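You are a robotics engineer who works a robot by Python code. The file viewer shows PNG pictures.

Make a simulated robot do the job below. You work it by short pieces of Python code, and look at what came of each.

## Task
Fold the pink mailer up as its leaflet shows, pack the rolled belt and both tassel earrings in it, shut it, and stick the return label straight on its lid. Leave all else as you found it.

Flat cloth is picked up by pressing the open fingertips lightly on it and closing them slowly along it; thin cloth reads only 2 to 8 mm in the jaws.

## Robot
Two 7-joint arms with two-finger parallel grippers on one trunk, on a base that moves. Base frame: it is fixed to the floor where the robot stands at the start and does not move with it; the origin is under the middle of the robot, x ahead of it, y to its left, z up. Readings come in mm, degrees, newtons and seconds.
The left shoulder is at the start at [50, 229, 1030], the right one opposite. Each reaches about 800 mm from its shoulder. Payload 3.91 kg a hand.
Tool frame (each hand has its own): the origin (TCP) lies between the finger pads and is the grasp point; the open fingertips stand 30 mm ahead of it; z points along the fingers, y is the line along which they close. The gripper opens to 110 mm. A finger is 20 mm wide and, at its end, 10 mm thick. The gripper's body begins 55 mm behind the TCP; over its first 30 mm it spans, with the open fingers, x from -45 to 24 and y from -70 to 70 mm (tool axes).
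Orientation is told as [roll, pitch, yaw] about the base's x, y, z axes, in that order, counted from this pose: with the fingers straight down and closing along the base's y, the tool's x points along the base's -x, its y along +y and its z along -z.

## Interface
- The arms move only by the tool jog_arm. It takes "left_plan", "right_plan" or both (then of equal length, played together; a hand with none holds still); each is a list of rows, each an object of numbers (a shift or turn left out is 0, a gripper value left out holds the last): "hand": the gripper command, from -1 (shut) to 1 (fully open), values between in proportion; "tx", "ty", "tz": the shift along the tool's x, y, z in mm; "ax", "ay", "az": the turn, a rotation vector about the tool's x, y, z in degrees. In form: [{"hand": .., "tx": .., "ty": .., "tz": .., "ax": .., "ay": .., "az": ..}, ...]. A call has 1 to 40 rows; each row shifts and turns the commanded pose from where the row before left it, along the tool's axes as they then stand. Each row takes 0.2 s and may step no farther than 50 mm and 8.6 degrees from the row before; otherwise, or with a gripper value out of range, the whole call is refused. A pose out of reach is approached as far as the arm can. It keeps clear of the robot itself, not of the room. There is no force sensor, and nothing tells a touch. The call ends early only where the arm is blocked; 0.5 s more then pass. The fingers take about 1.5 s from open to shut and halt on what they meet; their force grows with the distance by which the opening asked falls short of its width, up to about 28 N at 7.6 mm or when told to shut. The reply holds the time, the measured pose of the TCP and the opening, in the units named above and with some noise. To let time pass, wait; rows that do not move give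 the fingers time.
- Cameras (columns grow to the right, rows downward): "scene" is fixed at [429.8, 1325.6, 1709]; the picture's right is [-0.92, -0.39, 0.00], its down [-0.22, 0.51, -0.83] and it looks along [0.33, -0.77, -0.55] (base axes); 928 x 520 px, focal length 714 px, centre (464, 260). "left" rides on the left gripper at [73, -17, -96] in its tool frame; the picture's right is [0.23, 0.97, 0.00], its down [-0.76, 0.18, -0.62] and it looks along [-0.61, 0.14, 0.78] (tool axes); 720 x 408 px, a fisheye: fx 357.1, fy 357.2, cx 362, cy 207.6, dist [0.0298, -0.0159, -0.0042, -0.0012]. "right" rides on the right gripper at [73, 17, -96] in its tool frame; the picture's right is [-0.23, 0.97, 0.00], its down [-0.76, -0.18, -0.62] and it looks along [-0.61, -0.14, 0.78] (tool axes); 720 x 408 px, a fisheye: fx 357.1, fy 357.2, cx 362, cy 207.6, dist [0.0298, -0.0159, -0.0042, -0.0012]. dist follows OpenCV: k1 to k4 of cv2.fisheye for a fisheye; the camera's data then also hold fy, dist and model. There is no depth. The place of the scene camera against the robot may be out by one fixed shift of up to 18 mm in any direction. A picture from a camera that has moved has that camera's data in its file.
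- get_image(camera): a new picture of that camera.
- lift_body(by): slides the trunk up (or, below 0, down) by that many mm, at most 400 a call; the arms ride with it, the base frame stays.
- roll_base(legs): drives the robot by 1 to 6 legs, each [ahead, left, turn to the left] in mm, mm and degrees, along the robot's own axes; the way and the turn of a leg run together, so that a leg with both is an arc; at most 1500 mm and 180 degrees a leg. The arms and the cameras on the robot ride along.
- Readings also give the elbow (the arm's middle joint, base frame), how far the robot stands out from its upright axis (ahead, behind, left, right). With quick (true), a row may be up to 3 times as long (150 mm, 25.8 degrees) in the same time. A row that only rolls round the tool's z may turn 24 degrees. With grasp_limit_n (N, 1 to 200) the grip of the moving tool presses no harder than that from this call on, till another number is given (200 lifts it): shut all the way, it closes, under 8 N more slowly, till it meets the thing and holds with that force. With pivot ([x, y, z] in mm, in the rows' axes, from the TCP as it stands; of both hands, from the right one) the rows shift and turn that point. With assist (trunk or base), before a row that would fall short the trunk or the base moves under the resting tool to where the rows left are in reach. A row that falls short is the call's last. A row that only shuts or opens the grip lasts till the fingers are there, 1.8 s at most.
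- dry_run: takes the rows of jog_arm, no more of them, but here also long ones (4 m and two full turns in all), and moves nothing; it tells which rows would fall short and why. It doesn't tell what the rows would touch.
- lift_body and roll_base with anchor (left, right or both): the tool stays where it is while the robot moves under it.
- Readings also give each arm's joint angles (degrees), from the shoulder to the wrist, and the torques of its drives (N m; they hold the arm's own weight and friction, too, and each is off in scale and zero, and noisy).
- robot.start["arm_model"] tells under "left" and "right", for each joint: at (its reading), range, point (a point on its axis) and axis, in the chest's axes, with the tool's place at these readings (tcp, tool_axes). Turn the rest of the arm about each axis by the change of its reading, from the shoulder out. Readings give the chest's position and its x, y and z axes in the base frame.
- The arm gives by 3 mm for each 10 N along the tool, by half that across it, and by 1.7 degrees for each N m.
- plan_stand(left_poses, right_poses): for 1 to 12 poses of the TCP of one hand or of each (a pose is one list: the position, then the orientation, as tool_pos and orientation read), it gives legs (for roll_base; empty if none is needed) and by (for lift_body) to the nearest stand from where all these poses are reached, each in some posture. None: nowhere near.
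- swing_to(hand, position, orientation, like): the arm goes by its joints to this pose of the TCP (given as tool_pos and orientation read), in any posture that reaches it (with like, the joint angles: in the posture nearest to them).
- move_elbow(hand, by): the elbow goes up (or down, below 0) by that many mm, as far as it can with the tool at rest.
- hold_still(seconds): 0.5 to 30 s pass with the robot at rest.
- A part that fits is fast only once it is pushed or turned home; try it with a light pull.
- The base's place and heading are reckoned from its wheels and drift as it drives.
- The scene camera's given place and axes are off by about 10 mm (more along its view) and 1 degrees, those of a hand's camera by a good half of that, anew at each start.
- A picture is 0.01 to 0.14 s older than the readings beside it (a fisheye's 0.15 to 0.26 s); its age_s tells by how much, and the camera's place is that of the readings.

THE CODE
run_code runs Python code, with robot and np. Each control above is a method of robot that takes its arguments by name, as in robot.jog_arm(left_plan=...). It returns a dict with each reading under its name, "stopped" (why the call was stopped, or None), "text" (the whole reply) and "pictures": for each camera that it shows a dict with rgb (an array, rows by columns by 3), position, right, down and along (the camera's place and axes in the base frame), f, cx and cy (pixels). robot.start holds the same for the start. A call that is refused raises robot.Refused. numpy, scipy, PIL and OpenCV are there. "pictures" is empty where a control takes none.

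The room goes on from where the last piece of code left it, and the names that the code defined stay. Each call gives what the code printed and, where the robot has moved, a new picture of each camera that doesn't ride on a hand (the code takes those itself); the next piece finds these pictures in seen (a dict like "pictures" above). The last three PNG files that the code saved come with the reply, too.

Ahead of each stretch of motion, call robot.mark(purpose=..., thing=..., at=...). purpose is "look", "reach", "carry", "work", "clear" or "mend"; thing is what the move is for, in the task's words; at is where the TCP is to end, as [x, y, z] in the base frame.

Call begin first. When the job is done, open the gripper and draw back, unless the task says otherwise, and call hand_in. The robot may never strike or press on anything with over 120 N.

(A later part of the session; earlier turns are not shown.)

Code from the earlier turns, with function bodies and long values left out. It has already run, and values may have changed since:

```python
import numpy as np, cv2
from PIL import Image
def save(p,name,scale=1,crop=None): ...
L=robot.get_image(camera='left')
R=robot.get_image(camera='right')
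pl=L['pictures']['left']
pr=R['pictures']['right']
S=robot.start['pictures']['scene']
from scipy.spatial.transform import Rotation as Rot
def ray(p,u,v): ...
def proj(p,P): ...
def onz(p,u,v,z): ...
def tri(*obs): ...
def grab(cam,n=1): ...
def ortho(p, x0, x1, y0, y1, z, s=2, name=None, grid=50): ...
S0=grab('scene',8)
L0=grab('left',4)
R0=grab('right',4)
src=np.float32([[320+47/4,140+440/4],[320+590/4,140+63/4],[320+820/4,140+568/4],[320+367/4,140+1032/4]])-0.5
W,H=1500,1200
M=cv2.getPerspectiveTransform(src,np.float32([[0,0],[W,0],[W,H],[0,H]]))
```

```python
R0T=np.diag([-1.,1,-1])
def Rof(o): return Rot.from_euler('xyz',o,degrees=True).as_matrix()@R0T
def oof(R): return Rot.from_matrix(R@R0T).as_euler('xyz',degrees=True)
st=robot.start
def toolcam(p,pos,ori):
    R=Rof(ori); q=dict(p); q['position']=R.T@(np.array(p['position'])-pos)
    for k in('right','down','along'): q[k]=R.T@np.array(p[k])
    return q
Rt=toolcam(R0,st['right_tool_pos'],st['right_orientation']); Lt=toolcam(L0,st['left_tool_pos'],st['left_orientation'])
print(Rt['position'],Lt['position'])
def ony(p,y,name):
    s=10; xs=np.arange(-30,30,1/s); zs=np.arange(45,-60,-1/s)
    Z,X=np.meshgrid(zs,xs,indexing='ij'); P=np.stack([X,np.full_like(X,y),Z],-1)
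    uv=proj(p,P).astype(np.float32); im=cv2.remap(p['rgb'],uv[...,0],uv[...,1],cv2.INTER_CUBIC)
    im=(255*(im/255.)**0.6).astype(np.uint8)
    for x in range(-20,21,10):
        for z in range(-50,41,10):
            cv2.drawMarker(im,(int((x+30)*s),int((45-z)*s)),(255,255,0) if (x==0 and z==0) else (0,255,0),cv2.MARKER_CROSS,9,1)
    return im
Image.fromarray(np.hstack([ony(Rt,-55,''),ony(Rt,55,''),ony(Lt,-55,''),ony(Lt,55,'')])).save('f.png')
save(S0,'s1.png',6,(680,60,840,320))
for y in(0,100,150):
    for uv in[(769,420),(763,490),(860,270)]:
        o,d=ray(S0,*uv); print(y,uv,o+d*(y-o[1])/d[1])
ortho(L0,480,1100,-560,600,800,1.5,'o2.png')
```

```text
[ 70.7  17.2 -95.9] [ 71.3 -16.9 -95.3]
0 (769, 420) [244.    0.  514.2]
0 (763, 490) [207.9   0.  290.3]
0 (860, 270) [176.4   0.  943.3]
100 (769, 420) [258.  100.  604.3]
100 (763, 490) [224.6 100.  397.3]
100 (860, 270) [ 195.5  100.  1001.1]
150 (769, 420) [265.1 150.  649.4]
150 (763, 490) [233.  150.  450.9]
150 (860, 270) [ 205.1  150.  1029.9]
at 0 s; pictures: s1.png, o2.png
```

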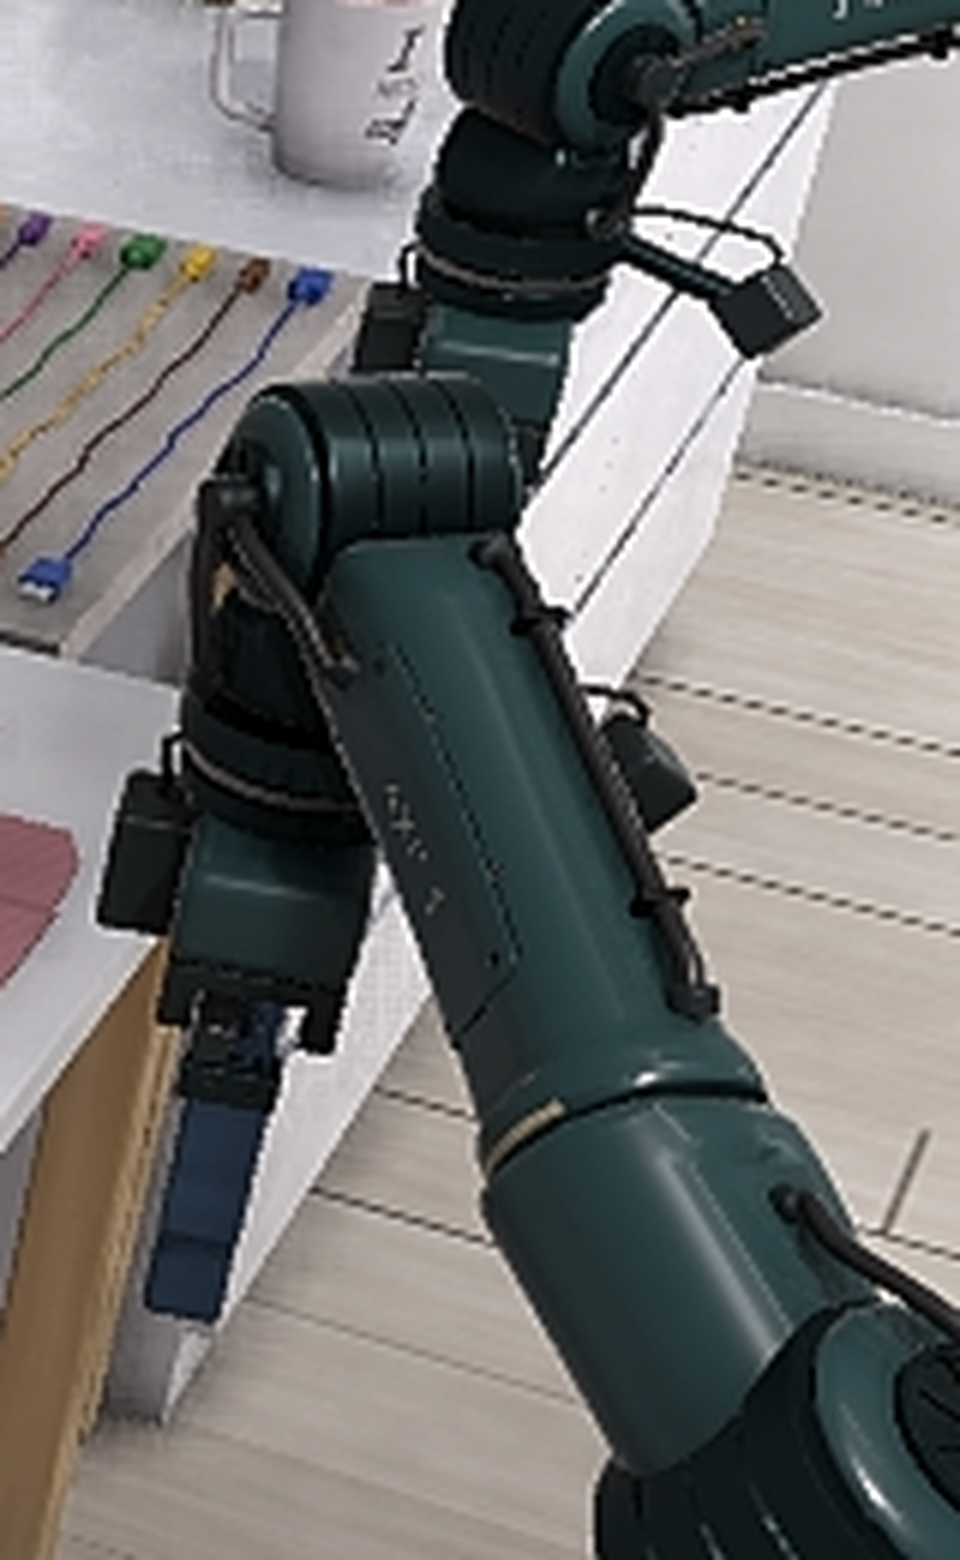

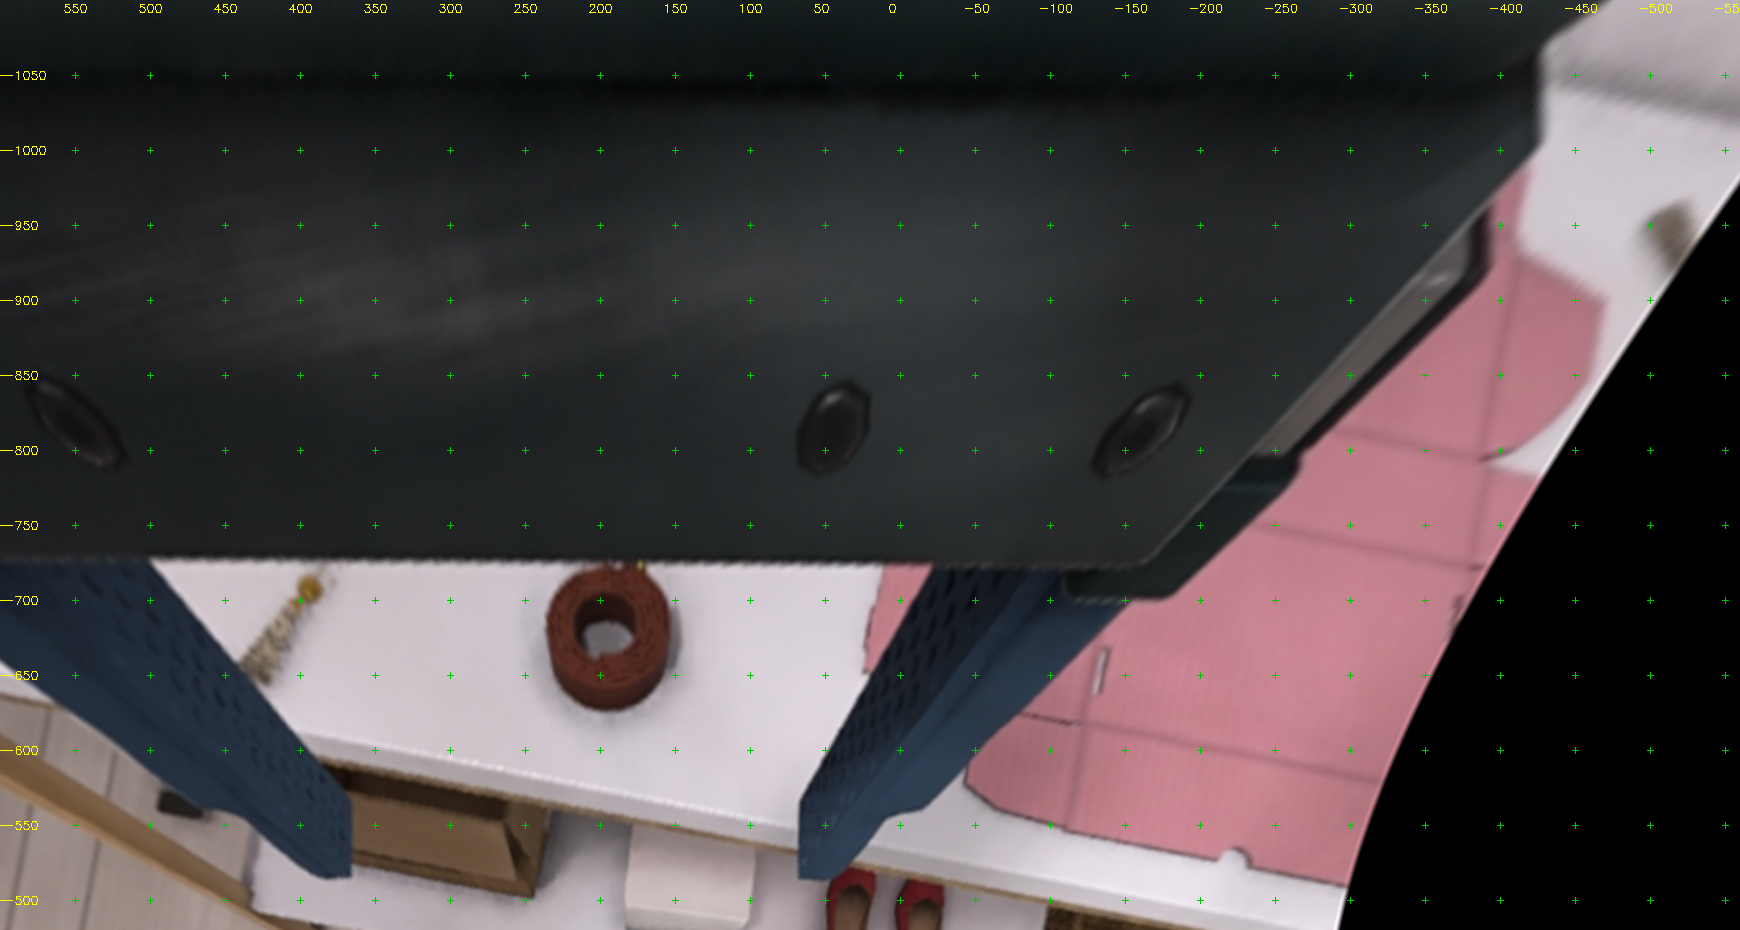

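View /workdir/runs/start0/f.png

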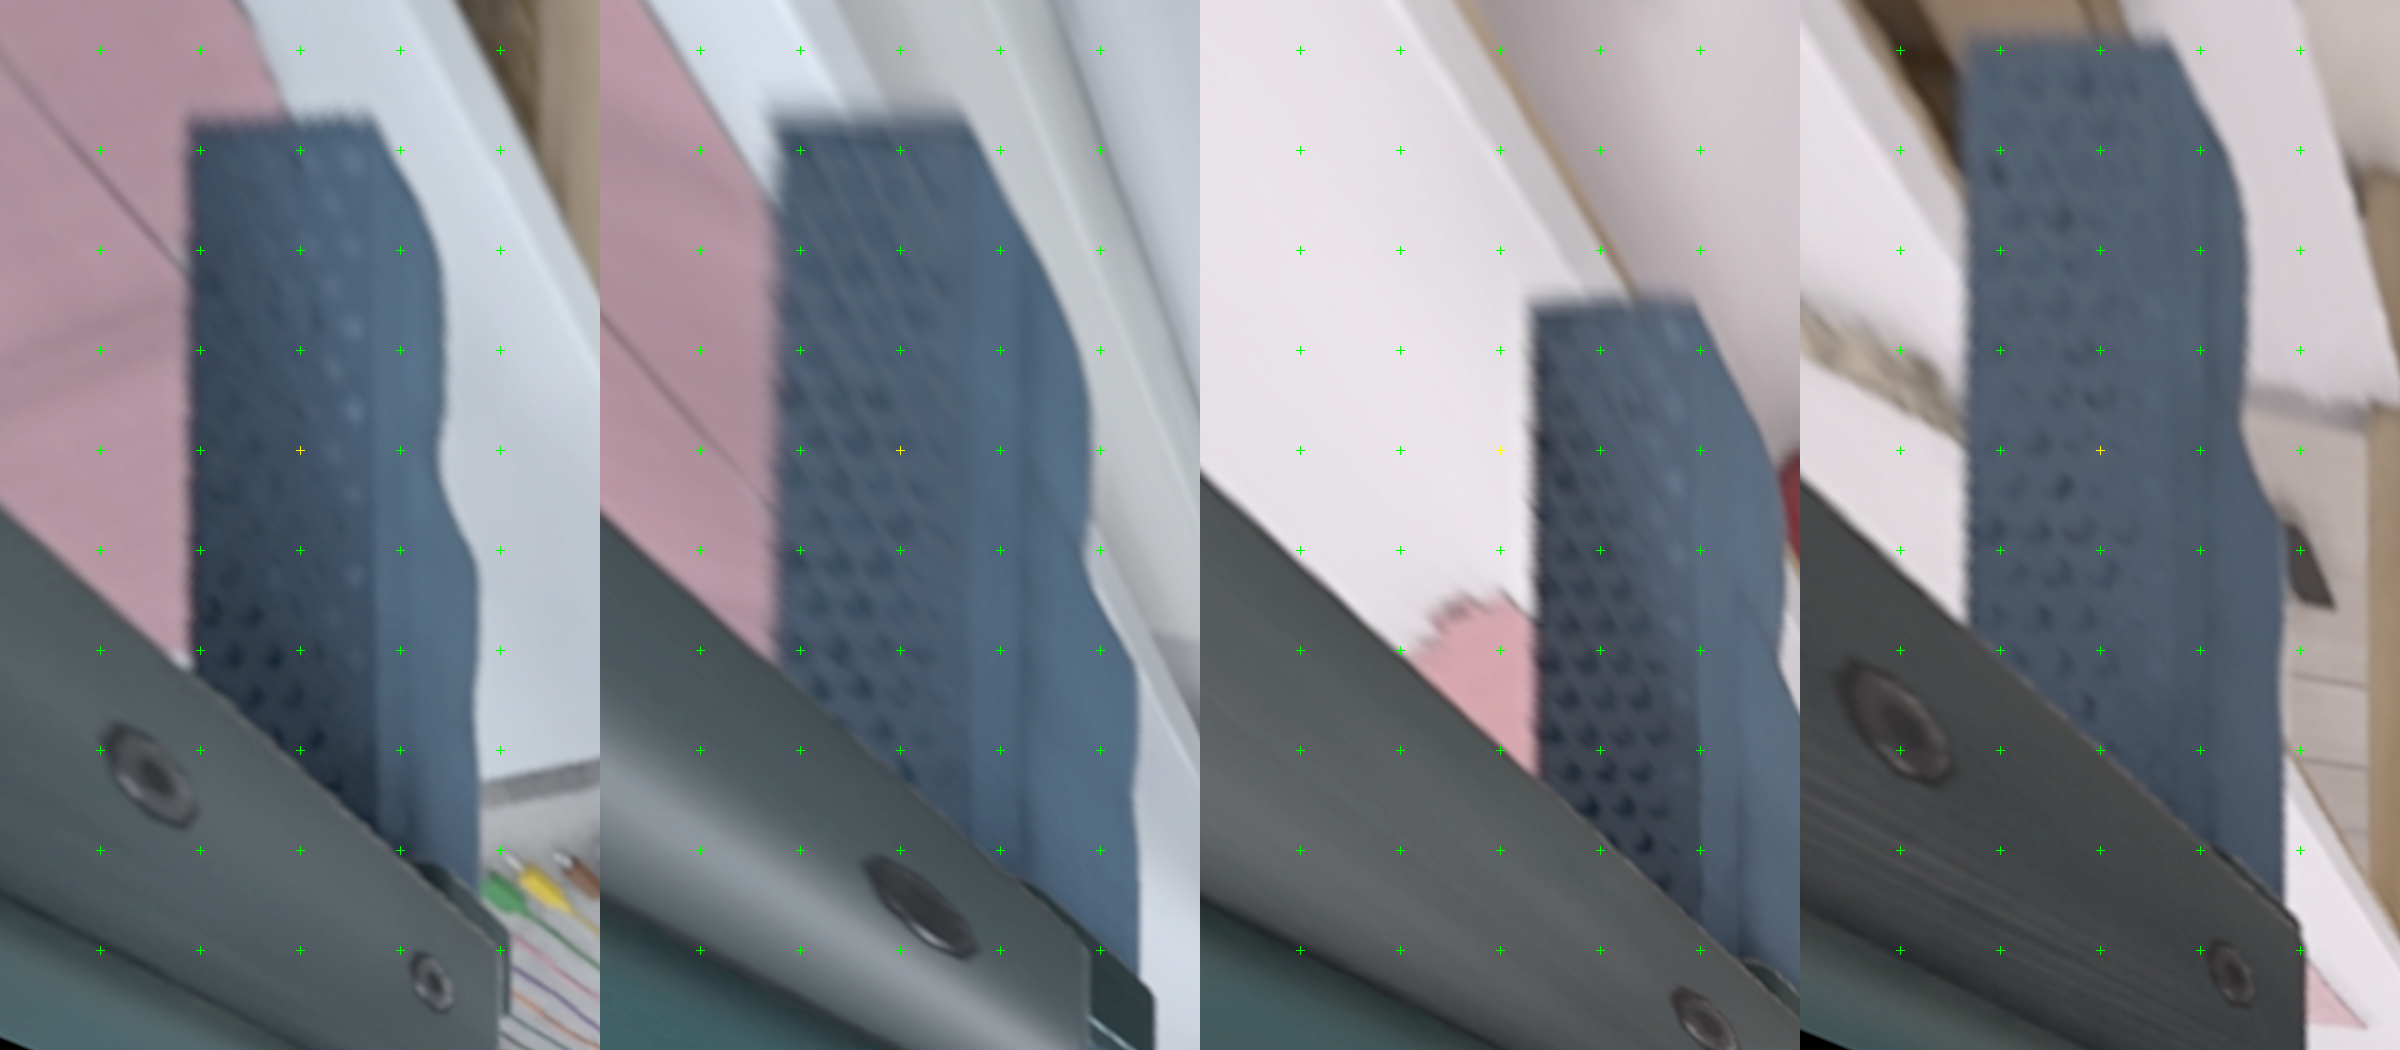

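```python
print('shelf r',tri((S0,674,351),(R0,268.5,50)))
print('shelf l',tri((L0,537,160),(R0,690,78)))
print('leg foot r',onz(R0,279,35,0),onz(S0,665,399,0),'leg foot l',onz(L0,518,127,0),onz(R0,659,59,0))
print('shoebox',tri((L0,330,90),(R0,549,96)))
print('table corner r',onz(R0,113,158,800),'l',onz(L0,652,296,800))
print('earring2',onz(S0,549,155,805),onz(L0,4,255,805))
print('earring1',onz(S0,518,381,805),onz(L0,445,271,805))
for uv in [(180+240/8,335+385/8),(180+477/8,335+165/8),(180+907/8,335+318/8),(180+683/8,335+553/8)]:
    print('label',onz(S0,*uv,870))
print('disp',onz(S0,180+545/8,335+822/8,800),onz(S0,180+885/8,335+460/8,800),onz(S0,180+148/8,335+662/8,800))
print('table back', onz(S0,96,452,800),onz(S0,537,133,800))
r=robot.plan_stand(right_poses=[[930,-530,830,0,-40,-11]]); print(r)
r=robot.plan_stand(right_poses=[[930,-530,830,0,0,-11]]); print(r)
save(S0,'s1.png',3,(560,200,928,520))
```

```text
shelf r (array([ 479.8, -490.4,  241.2]), [13.4, 13.4])
shelf l (array([754.9, 876. , 192.2]), [7.7, 7.7])
leg foot r [ 468.4 -514.     0. ] [ 490.5 -534.9    0. ] leg foot l [738. 869.   0.] [743.8 874.9   0. ]
shoebox (array([668.7, 174.8, 349.4]), [20.2, 20.2])
table corner r [ 430.4 -557.2  800. ] l [715.8 917.2 800. ]
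earring2 [ 952.6 -541.4  805. ] [ 930.  -502.1  805. ]
earring1 [716.7 400.  805. ] [703.2 391.2 805. ]
label [1172.4  674.9  870. ]
label [1170.6  598.2  870. ]
label [1054.8  602.5  870. ]
label [1056.7  679.1  870. ]
disp [1088.4  701.2  800. ] [1084.8  583.3  800. ] [1195.6  697.5  800. ]
table back [1298.6  824.1  800. ] [1038.6 -691.3  800. ]
{'stopped': None, 'text': 'legs: [[225.0, -75.0, 0.0], [0.0, 0.0, 30.0]]\nby: 0.0', 'legs': [[225.0, -75.0, 0.0], [0.0, 0.0, 30.0]], 'by': 0.0, 'pictures': {}}
{'stopped': None, 'text': 'legs: [[150.0, -375.0, 0.0], [0.0, 0.0, 60.0]]\nby: 0.0', 'legs': [[150.0, -375.0, 0.0], [0.0, 0.0, 60.0]], 'by': 0.0, 'pictures': {}}
at 0 s; pictures: scene, s1.png
```

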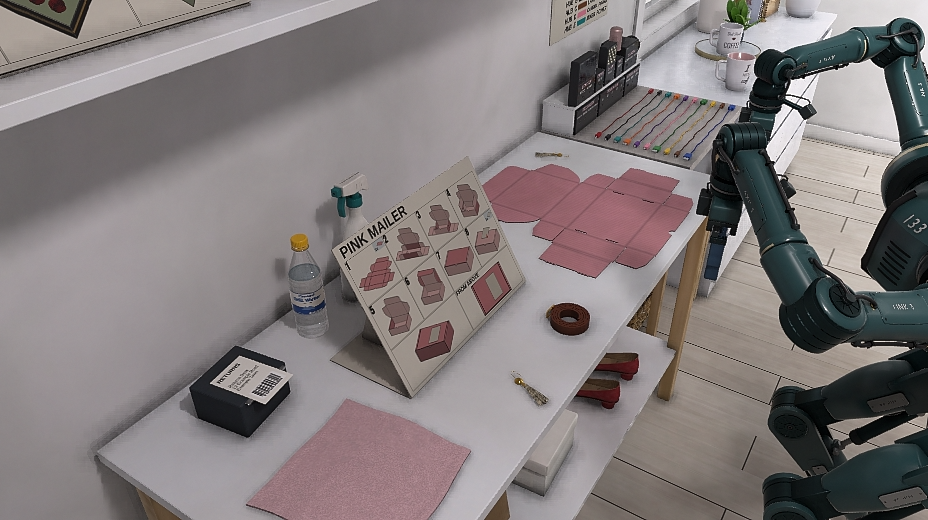

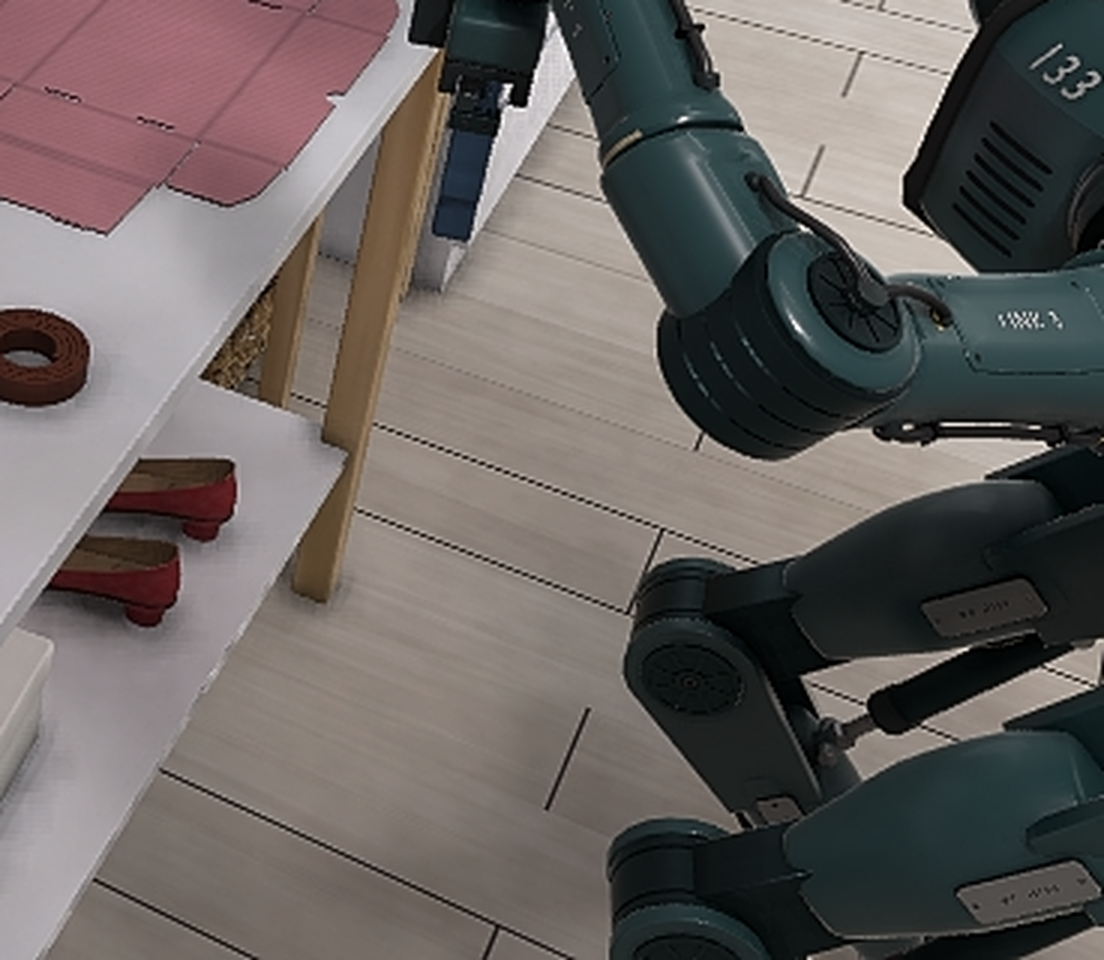

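```python
AM=robot.start['arm_model']
def rotm(a,t):
    a=np.asarray(a,float); a=a/np.linalg.norm(a); t=np.radians(t)
    K=np.array([[0,-a[2],a[1]],[a[2],0,-a[0]],[-a[1],a[0],0]]); return np.eye(3)+np.sin(t)*K+(1-np.cos(t))*K@K
def fk(h,q,full=False):
    m=AM[h]; R=np.eye(3); t=np.zeros(3); pts=[]; axs=[]
    for i in range(7):
        p=np.array(m['point'][i]); a=np.array(m['axis'][i])
        pts.append(R@p+t); axs.append(R@a)
        Ri=rotm(a,q[i]-m['at'][i]); t=R@(p-Ri@p)+t; R=R@Ri
    P=R@np.array(m['tcp'])+t; T=R@np.array(m['tool_axes']).T
    return (P,T,np.array(pts),np.array(axs)) if full else (P,T)
def jac(h,q):
    P,T,pts,axs=fk(h,q,True)
    return np.vstack([np.cross(axs,P-pts).T,axs.T]),P,T,pts
def ik(h,P,T,q0,it=60,center=0.05):
    rg=np.array(AM[h]['range']); q=np.array(q0,float); mid=rg.mean(1); hw=(rg[:,1]-rg[:,0])/2
    for k in range(it):
        J,p,t,_=jac(h,q); e=np.r_[P-p,200*Rot.from_matrix(T@t.T).as_rotvec()]; J=J.copy(); J[3:]*=200
        Ji=J.T@np.linalg.inv(J@J.T+100*np.eye(6)); dq=np.degrees(Ji@e)
        if k<it-10:
            s=(q-mid)/hw; dq+=(np.eye(7)-np.linalg.pinv(J)@J)@(-center*hw*s**3*3)
        dq*=min(1,20/np.abs(dq).max()); q=np.clip(q+dq,rg[:,0],rg[:,1])
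    p,t=fk(h,q); return q,np.linalg.norm(P-p)+200*np.linalg.norm(Rot.from_matrix(T@t.T).as_rotvec())
def margin(h,q):
    rg=np.array(AM[h]['range']); return np.minimum(q-rg[:,0],rg[:,1]-q).min()
def unit(a): a=np.asarray(a,float); return a/np.linalg.norm(a)
def TZ(z,x=None,y=None):
    z=unit(z)
    if x is not None: x=unit(np.asarray(x)-z*np.dot(x,z)); y=np.cross(z,x)
    else: y=unit(np.asarray(y)-z*np.dot(y,z)); x=np.cross(y,z)
    return np.stack([x,y,z],1)
def allik(h,P,T,n=25):
    rg=np.array(AM[h]['range']); out=[]; rs=np.random.RandomState(0)
    for i in range(n):
        q,e=ik(h,P,T,rs.uniform(rg[:,0],rg[:,1]),100)
        if e<1 and not any(np.abs(q-o).max()<15 for o in out): out.append(q)
    return out
for dz in (0,120):
  o=np.array([486,0,800-1029-dz])
  print('dz',dz)
  for h,P,T in [('right',[112,-137,30],TZ([0,0,-1],x=[-1,0,0])),('right',[112,-170,30],TZ([0,1,-.8],x=[-1,0,0])),('right',[76,-170,50],TZ([0,1,-.8],x=[0,0,-1])),('right',[76,-170,50],TZ([0,1,-.8],x=[0,0,1])),
              ('left',[0,20,20],TZ([1,-.3,-.8],x=[0,0,1])),('left',[0,20,20],TZ([1,-.3,-.8],x=[0,0,-1])),('left',[0,60,30],TZ([0,0,-1],x=[-1,0,0]))]:
    print(h,P,oof(T))
    for q in allik(h,o+P,T,12): print('    ',q.round(),margin(h,q).round(),fk(h,q,True)[2][3].round())
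```

```text
dz 0
right [112, -137, 30] [0. 0. 0.]
     [  91.   18.  -94.   57.  -87.   87. -142.] 28.0 [ 351. -307.    5.]
     [  68.    9.  -42.   57.   45. -110.   30.] 5.0 [ 342. -266.  -99.]
     [ 81.  17. -73.  57.  75. -97.  37.] 18.0 [ 349. -303.  -40.]
right [112, -170, 30] [51.3  0.   0. ]
     [  66.   31.  -53.   54.  -71.   82. -166.] 6.0 [ 304. -377. -101.]
     [ 98. -12. 127.  54. 103.  99. 141.] 11.0 [ 355. -178.   28.]
     [ 59.  26. -34.  54.  93. -91.  15.] 24.0 [ 303. -353. -130.]
right [76, -170, 50] [  0.  -51.3  90. ]
     [ 77.  44. -79.  70. -51.  70. 105.] 45.0 [ 283. -429.  -50.]
     [104. -17. 129.  70. 100. 101.  44.] 6.0 [ 344. -151.   62.]
     [ 56.  33. -36.  70.  98. -88. -66.] 27.0 [ 280. -387. -138.]
right [76, -170, 50] [  0.   51.3 -90. ]
     [ 70.  42. -67.  70. -59.  74. -71.] 41.0 [ 281. -423.  -74.]
     [ 57.  34. -40.  70. 101. -86. 113.] 29.0 [ 279. -394. -130.]
left [0, 20, 20] [ -0.   52.5 163.3]
     [  74.   29.  -92.  118. -159.   75.   81.] 5.0 [319. 363. -78.]
     [  8. -21. -21. 118. 163.  80.  -5.] 1.0 [ 111.  110. -280.]
     [ 74.  29. -92. 118.  22. -75. -99.] 26.0 [320. 363. -76.]
left [0, 20, 20] [  0.  -52.5 -16.7]
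     [  88.   27. -106.  118. -155.   70.  -87.] 9.0 [334. 354. -17.]
     [ 41.  21. -58. 118.   9. -84.  50.] 26.0 [ 253.  324. -215.]
left [0, 60, 30] [0. 0. 0.]
     [  94.   22.  -97.   88.  -86.   85. -114.] 30.0 [345. 324.  18.]
     [  76.   20.  -73.   88.   76. -102.   64.] 13.0 [341. 317. -64.]
dz 120
right [112, -137, 30] [0. 0. 0.]
     [  79.   15.  -96.   50.  -92.   77. -145.] 27.0 [ 349. -290.  -59.]
     [ 62.  10. -51.  50.  48. -94.  28.] 21.0 [ 327. -267. -136.]
     [ 67.  13. -67.  50.  62. -88.  32.] 27.0 [ 335. -282. -111.]
right [112, -170, 30] [51.3  0.   0. ]
     [  74.   27. -102.   38.  -28.   67.  168.] 4.0 [ 323. -352.  -84.]
     [ 80.  -7. 123.  38. 111.  91. 141.] 16.0 [ 353. -209.  -64.]
     [ 53.  17. -24.  38.  81. -88.  -2.] 27.0 [ 299. -312. -166.]
     [ 51.  10.  -2.  38.  58. -95.  -5.] 20.0 [ 301. -281. -176.]
     [  86.   19. -147.   38. -161.  -66.  -27.] 0.0 [ 344. -322.  -40.]
right [76, -170, 50] [  0.  -51.3  90. ]
     [ 63.  38. -75.  59. -54.  66.  93.] 49.0 [ 282. -403. -111.]
     [ 87. -15. 126.  59. 109.  95.  40.] 8.0 [ 353. -167.  -26.]
     [ 46.  27. -32.  59.  91. -85. -81.] 30.0 [ 264. -358. -184.]
right [76, -170, 50] [  0.   51.3 -90. ]
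     [ 59.  36. -65.  59. -62.  70. -85.] 45.0 [ 277. -398. -128.]
     [ 46.  27. -32.  59.  91. -84.  99.] 31.0 [ 264. -359. -184.]
     [  65.  -19.   79.   59.  -28. -113.   55.] 2.0 [ 323. -145. -122.]
left [0, 20, 20] [ -0.   52.5 163.3]
     [  53.   27.  -89.  106.    2.  -66. -102.] 38.0 [ 276.  354. -173.]
left [0, 20, 20] [  0.  -52.5 -16.7]
     [ 20.  15. -50. 106.  -7. -64.  40.] 38.0 [ 163.  296. -281.]
left [0, 60, 30] [0. 0. 0.]
     [  81.   19. -101.   83.  -97.   75. -115.] 40.0 [345. 313. -50.]
     [ 67.  20. -80.  83.  68. -89.  61.] 26.0 [ 326.  314. -115.]
at 0 s; pictures: none, as the robot has not moved
```

```python
VIEWS={}
def snap(tag,cams=('left','right'),n=3):
    for c in cams: VIEWS[tag+c[0]]=grab(c,n)
VIEWS['0l']=L0; VIEWS['0r']=R0
robot.mark(purpose='reach',thing='pink mailer',at=[650,-40,1146])
r=robot.roll_base(legs=[[211,-137,-11]]); print(r['text'])
snap('1')
r=robot.lift_body(by=100); print(r['text']); ST=r
snap('2')
for k in('1l','1r','2l','2r'): save(VIEWS[k],k+'.png',2)
```

```text
time_s: 2.1
left_tool_pos: [651.0, -37.0, 1047.3]
left_orientation: [0.0, 0.0, -11.0]
left_gripper_width: 110.1
left_joint angles: [106.7, 43.4, -73.6, 98.2, 107.6, -115.2, 60.5]
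left_joint torques: [9.94, -0.2, 6.12, -0.69, 0.2, -0.05, 0.0]
left_elbow: [547.4, 210.6, 1106.2]
right_tool_pos: [536.1, -456.9, 1034.1]
right_orientation: [0.0, 0.1, -10.9]
right_gripper_width: 109.9
right_joint angles: [-25.1, 138.2, 43.0, 107.2, -47.3, 84.1, -136.6]
right_joint torques: [8.86, 4.21, 4.4, -4.09, 0.02, 0.03, -0.04]
right_elbow: [277.1, -603.0, 1240.5]
trunk travel left (down, up): [-250.0, 253.0]
robot x, y, heading: [192.4, -155.9, -11.1]
stands out: [472.0, 295.0, 497.0, 500.0]
chest position: [194.1, -156.6, 1029.8]
chest axes: [[0.9818, -0.1897, -0.0002], [0.1897, 0.9818, 0.0002], [0.0002, -0.0002, 1.0]]
time_s: 3.9
left_tool_pos: [652.1, -37.3, 1146.5]
left_orientation: [0.0, 0.1, -11.0]
left_gripper_width: 110.1
left_joint angles: [106.8, 43.3, -73.5, 97.9, 107.6, -115.4, 60.5]
left_joint torques: [10.68, -1.02, 6.17, -1.05, 0.25, -0.17, 0.03]
left_elbow: [546.7, 211.7, 1201.7]
right_tool_pos: [537.6, -457.1, 1133.1]
right_orientation: [0.0, 0.1, -10.9]
right_gripper_width: 109.9
right_joint angles: [-25.0, 138.2, 43.0, 107.1, -47.1, 84.2, -136.7]
right_joint torques: [9.27, 4.3, 4.71, -4.32, 0.09, 0.12, -0.05]
right_elbow: [278.4, -601.4, 1339.7]
trunk travel left (down, up): [-350.0, 153.0]
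robot x, y, heading: [192.9, -156.3, -11.1]
stands out: [473.0, 295.0, 497.0, 500.0]
chest position: [195.0, -157.2, 1127.6]
chest axes: [[0.9818, -0.1899, -0.0002], [0.1899, 0.9818, 0.0], [0.0002, -0.0001, 1.0]]
at 4 s; pictures: scene, 1r.png, 2l.png, 2r.png
```

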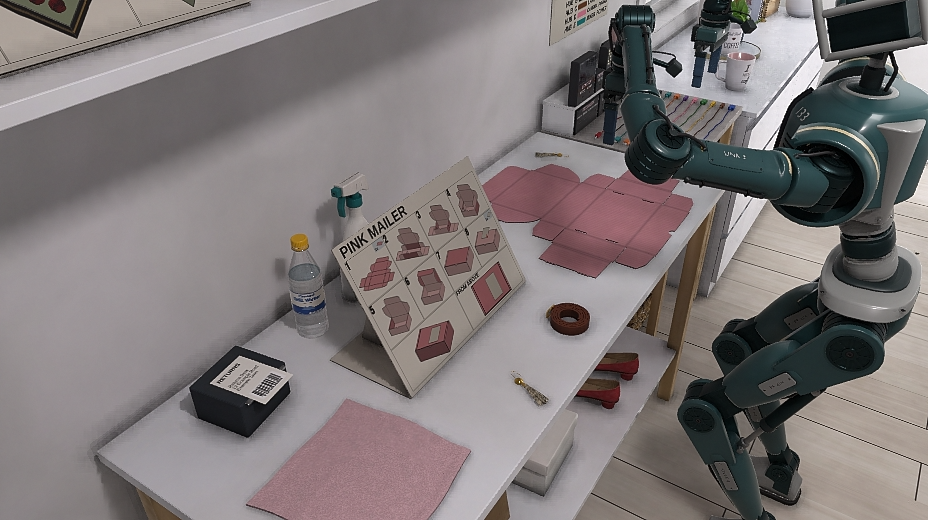

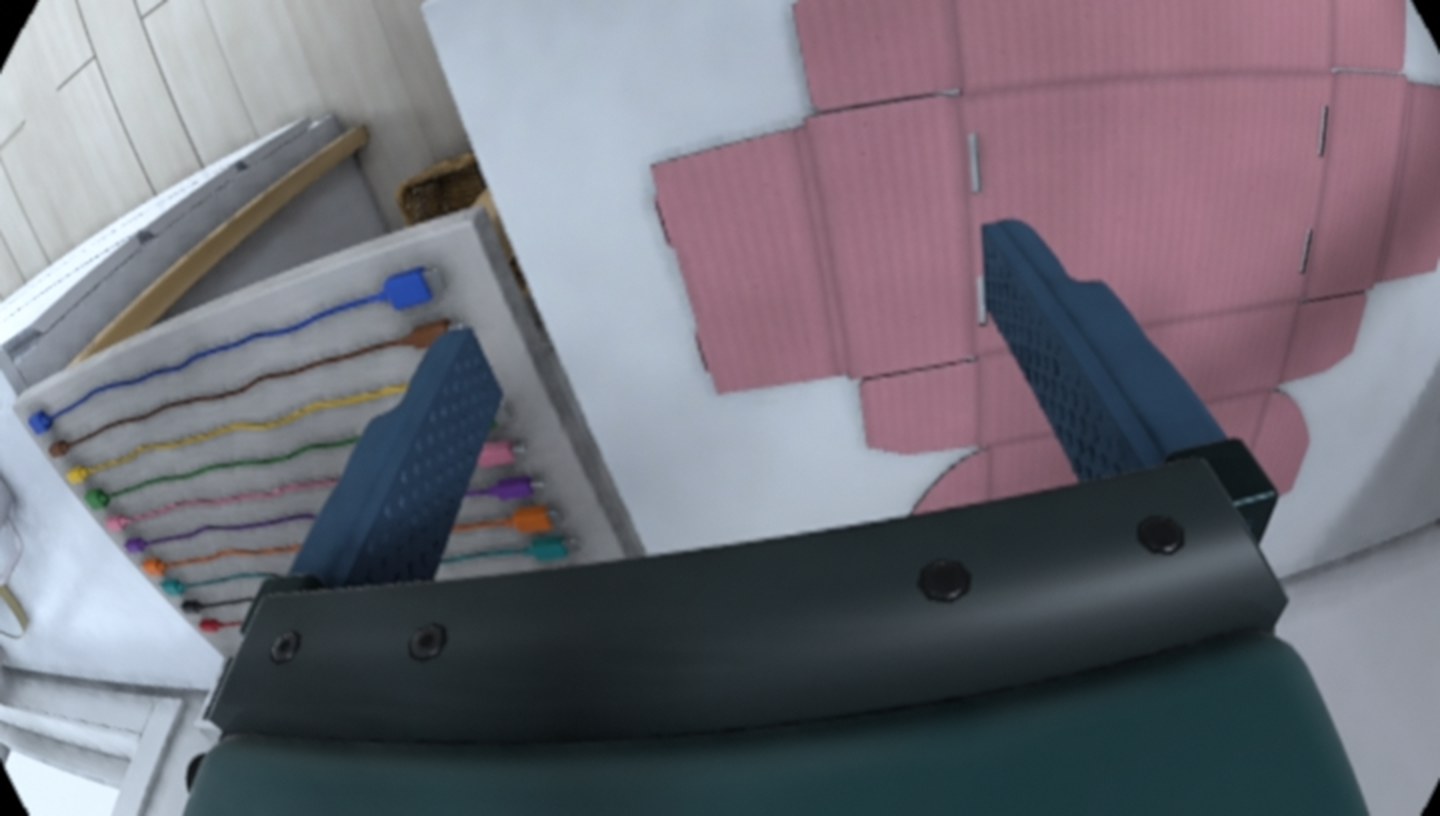

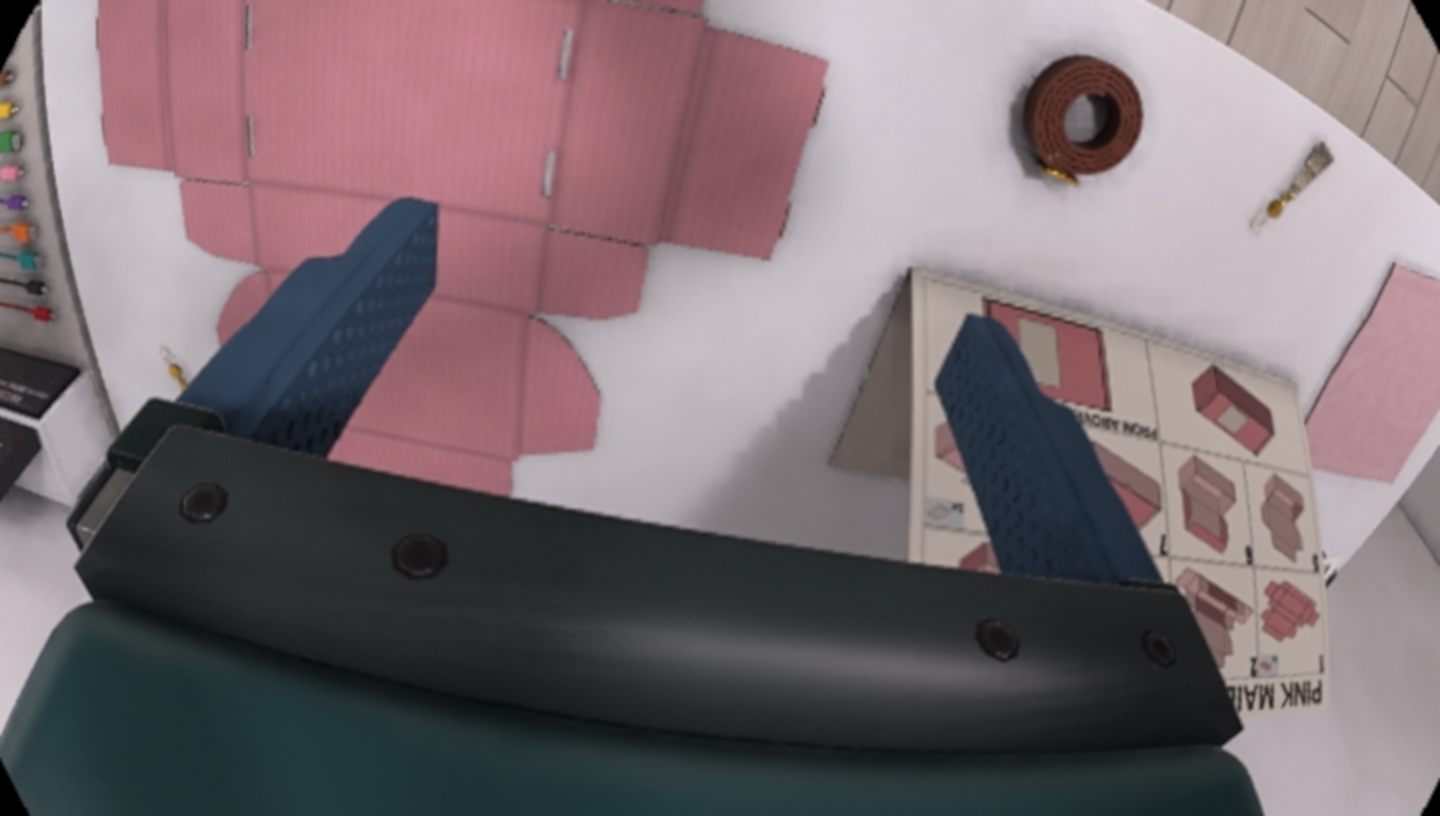

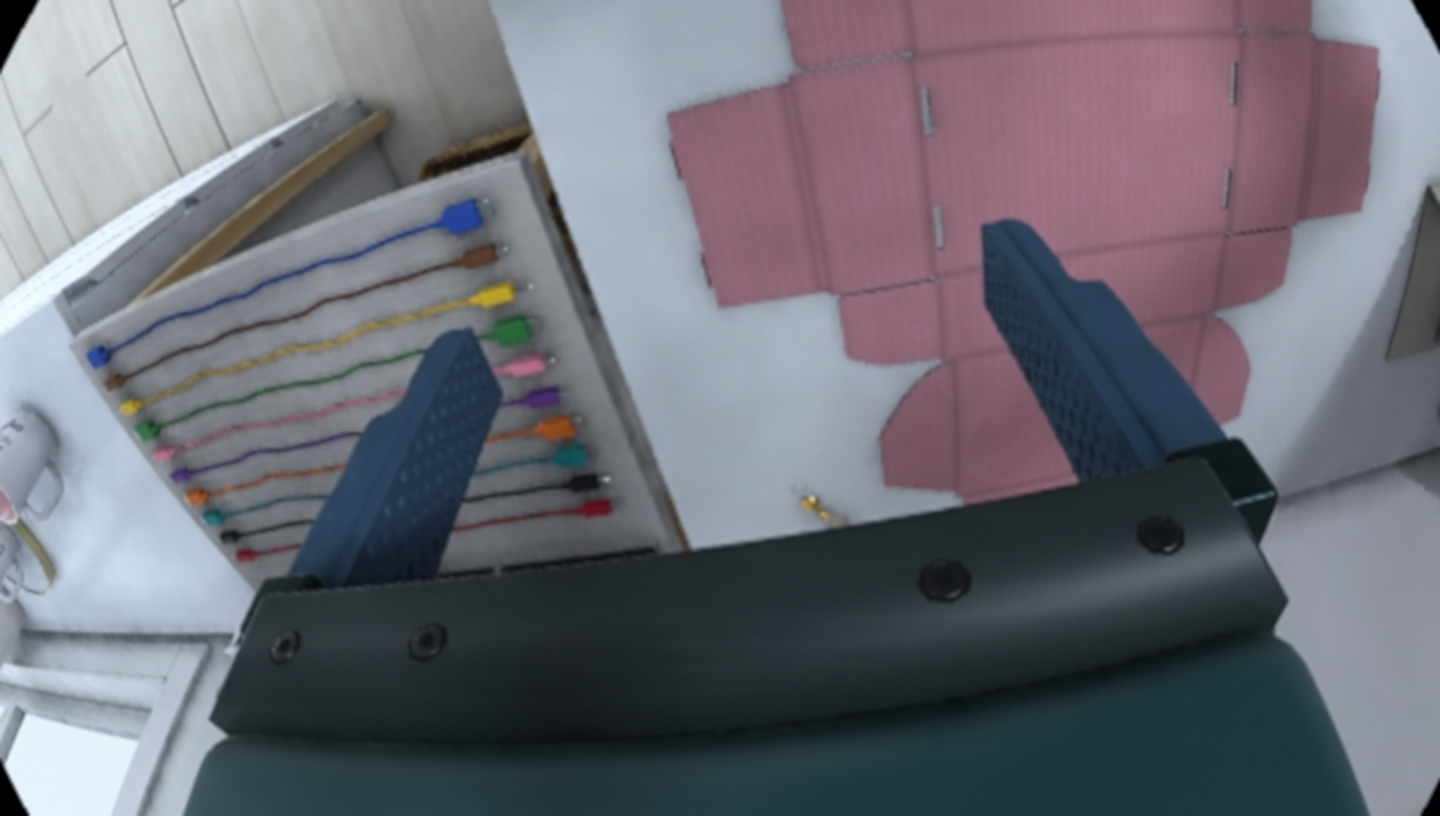

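```python
np.set_printoptions(precision=2,suppress=True)
for h in('left','right'):
    for i in range(3):
        p=robot.get_image(camera=h)['pictures'][h]
        q=toolcam(p,ST[h+'_tool_pos'],ST[h+'_orientation']); print(h,p['position'],q['position'],(q['right']*100),(q['along']*100))
print(robot.get_image(camera='left')['text'])
YAW=-11.0
BO=np.array([673,-252,800.]); BR=rotm([0,0,1],YAW)
def B2W(p): return BO+np.asarray(p,float)@BR.T
def W2B(p): return (np.asarray(p,float)-BO)@BR
def orthoB(p,u0,u1,v0,v1,w=0,s=2,name=None,grid=50,gam=1):
    us=np.arange(u1,u0,-1/s); vs=np.arange(v1,v0,-1/s)
    U,V=np.meshgrid(us,vs,indexing='ij'); P=B2W(np.stack([U,V,np.full_like(U,w)],-1))
    uv=proj(p,P).astype(np.float32)
    im=cv2.remap(p['rgb'],uv[...,0],uv[...,1],cv2.INTER_CUBIC)
    if gam!=1: im=(255*(im/255.)**gam).astype(np.uint8)
    if grid:
        for x in np.arange(np.ceil(u0/grid)*grid,u1,grid):
            r=int(round((u1-x)*s)); cv2.putText(im,str(int(x)),(2,r+4),0,0.45,(255,255,0),1)
            for y in np.arange(np.ceil(v0/grid)*grid,v1,grid):
                c=int(round((v1-y)*s)); cv2.drawMarker(im,(c,r),(0,200,0),cv2.MARKER_CROSS,7,1)
        for y in np.arange(np.ceil(v0/grid)*grid,v1,grid):
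            c=int((v1-y)*s); cv2.putText(im,str(int(y)),(c-12,12),0,0.45,(255,255,0),1)
    if name: Image.fromarray(im).save(name)
    return im
save(VIEWS['1l'],'1l.png',2)
orthoB(VIEWS['2l'],-170,400,-320,320,0,2,'a.png');orthoB(VIEWS['2r'],-170,400,-320,320,0,2,'b.png');
```

```text
left [ 578.3  -40.4 1243. ] [ 72.02 -17.12 -96.37] [23.01 97.32  0.24] [-60.75  14.18  78.16]
left [ 578.3  -40.4 1243. ] [ 72.02 -17.12 -96.37] [23.01 97.32  0.24] [-60.75  14.18  78.16]
left [ 578.3  -40.4 1243. ] [ 72.02 -17.12 -96.37] [23.01 97.32  0.24] [-60.75  14.18  78.16]
right [ 469.7 -427.2 1229.7] [ 72.5   16.52 -96.47] [-22.93  97.34  -0.05] [-60.72 -14.26  78.16]
right [ 469.7 -427.2 1229.7] [ 72.5   16.52 -96.47] [-22.93  97.34  -0.05] [-60.72 -14.26  78.16]
right [ 469.7 -427.2 1229.7] [ 72.5   16.52 -96.47] [-22.93  97.34  -0.05] [-60.72 -14.26  78.16]
taken
at 4 s; pictures: 1l.png, a.png, b.png
```

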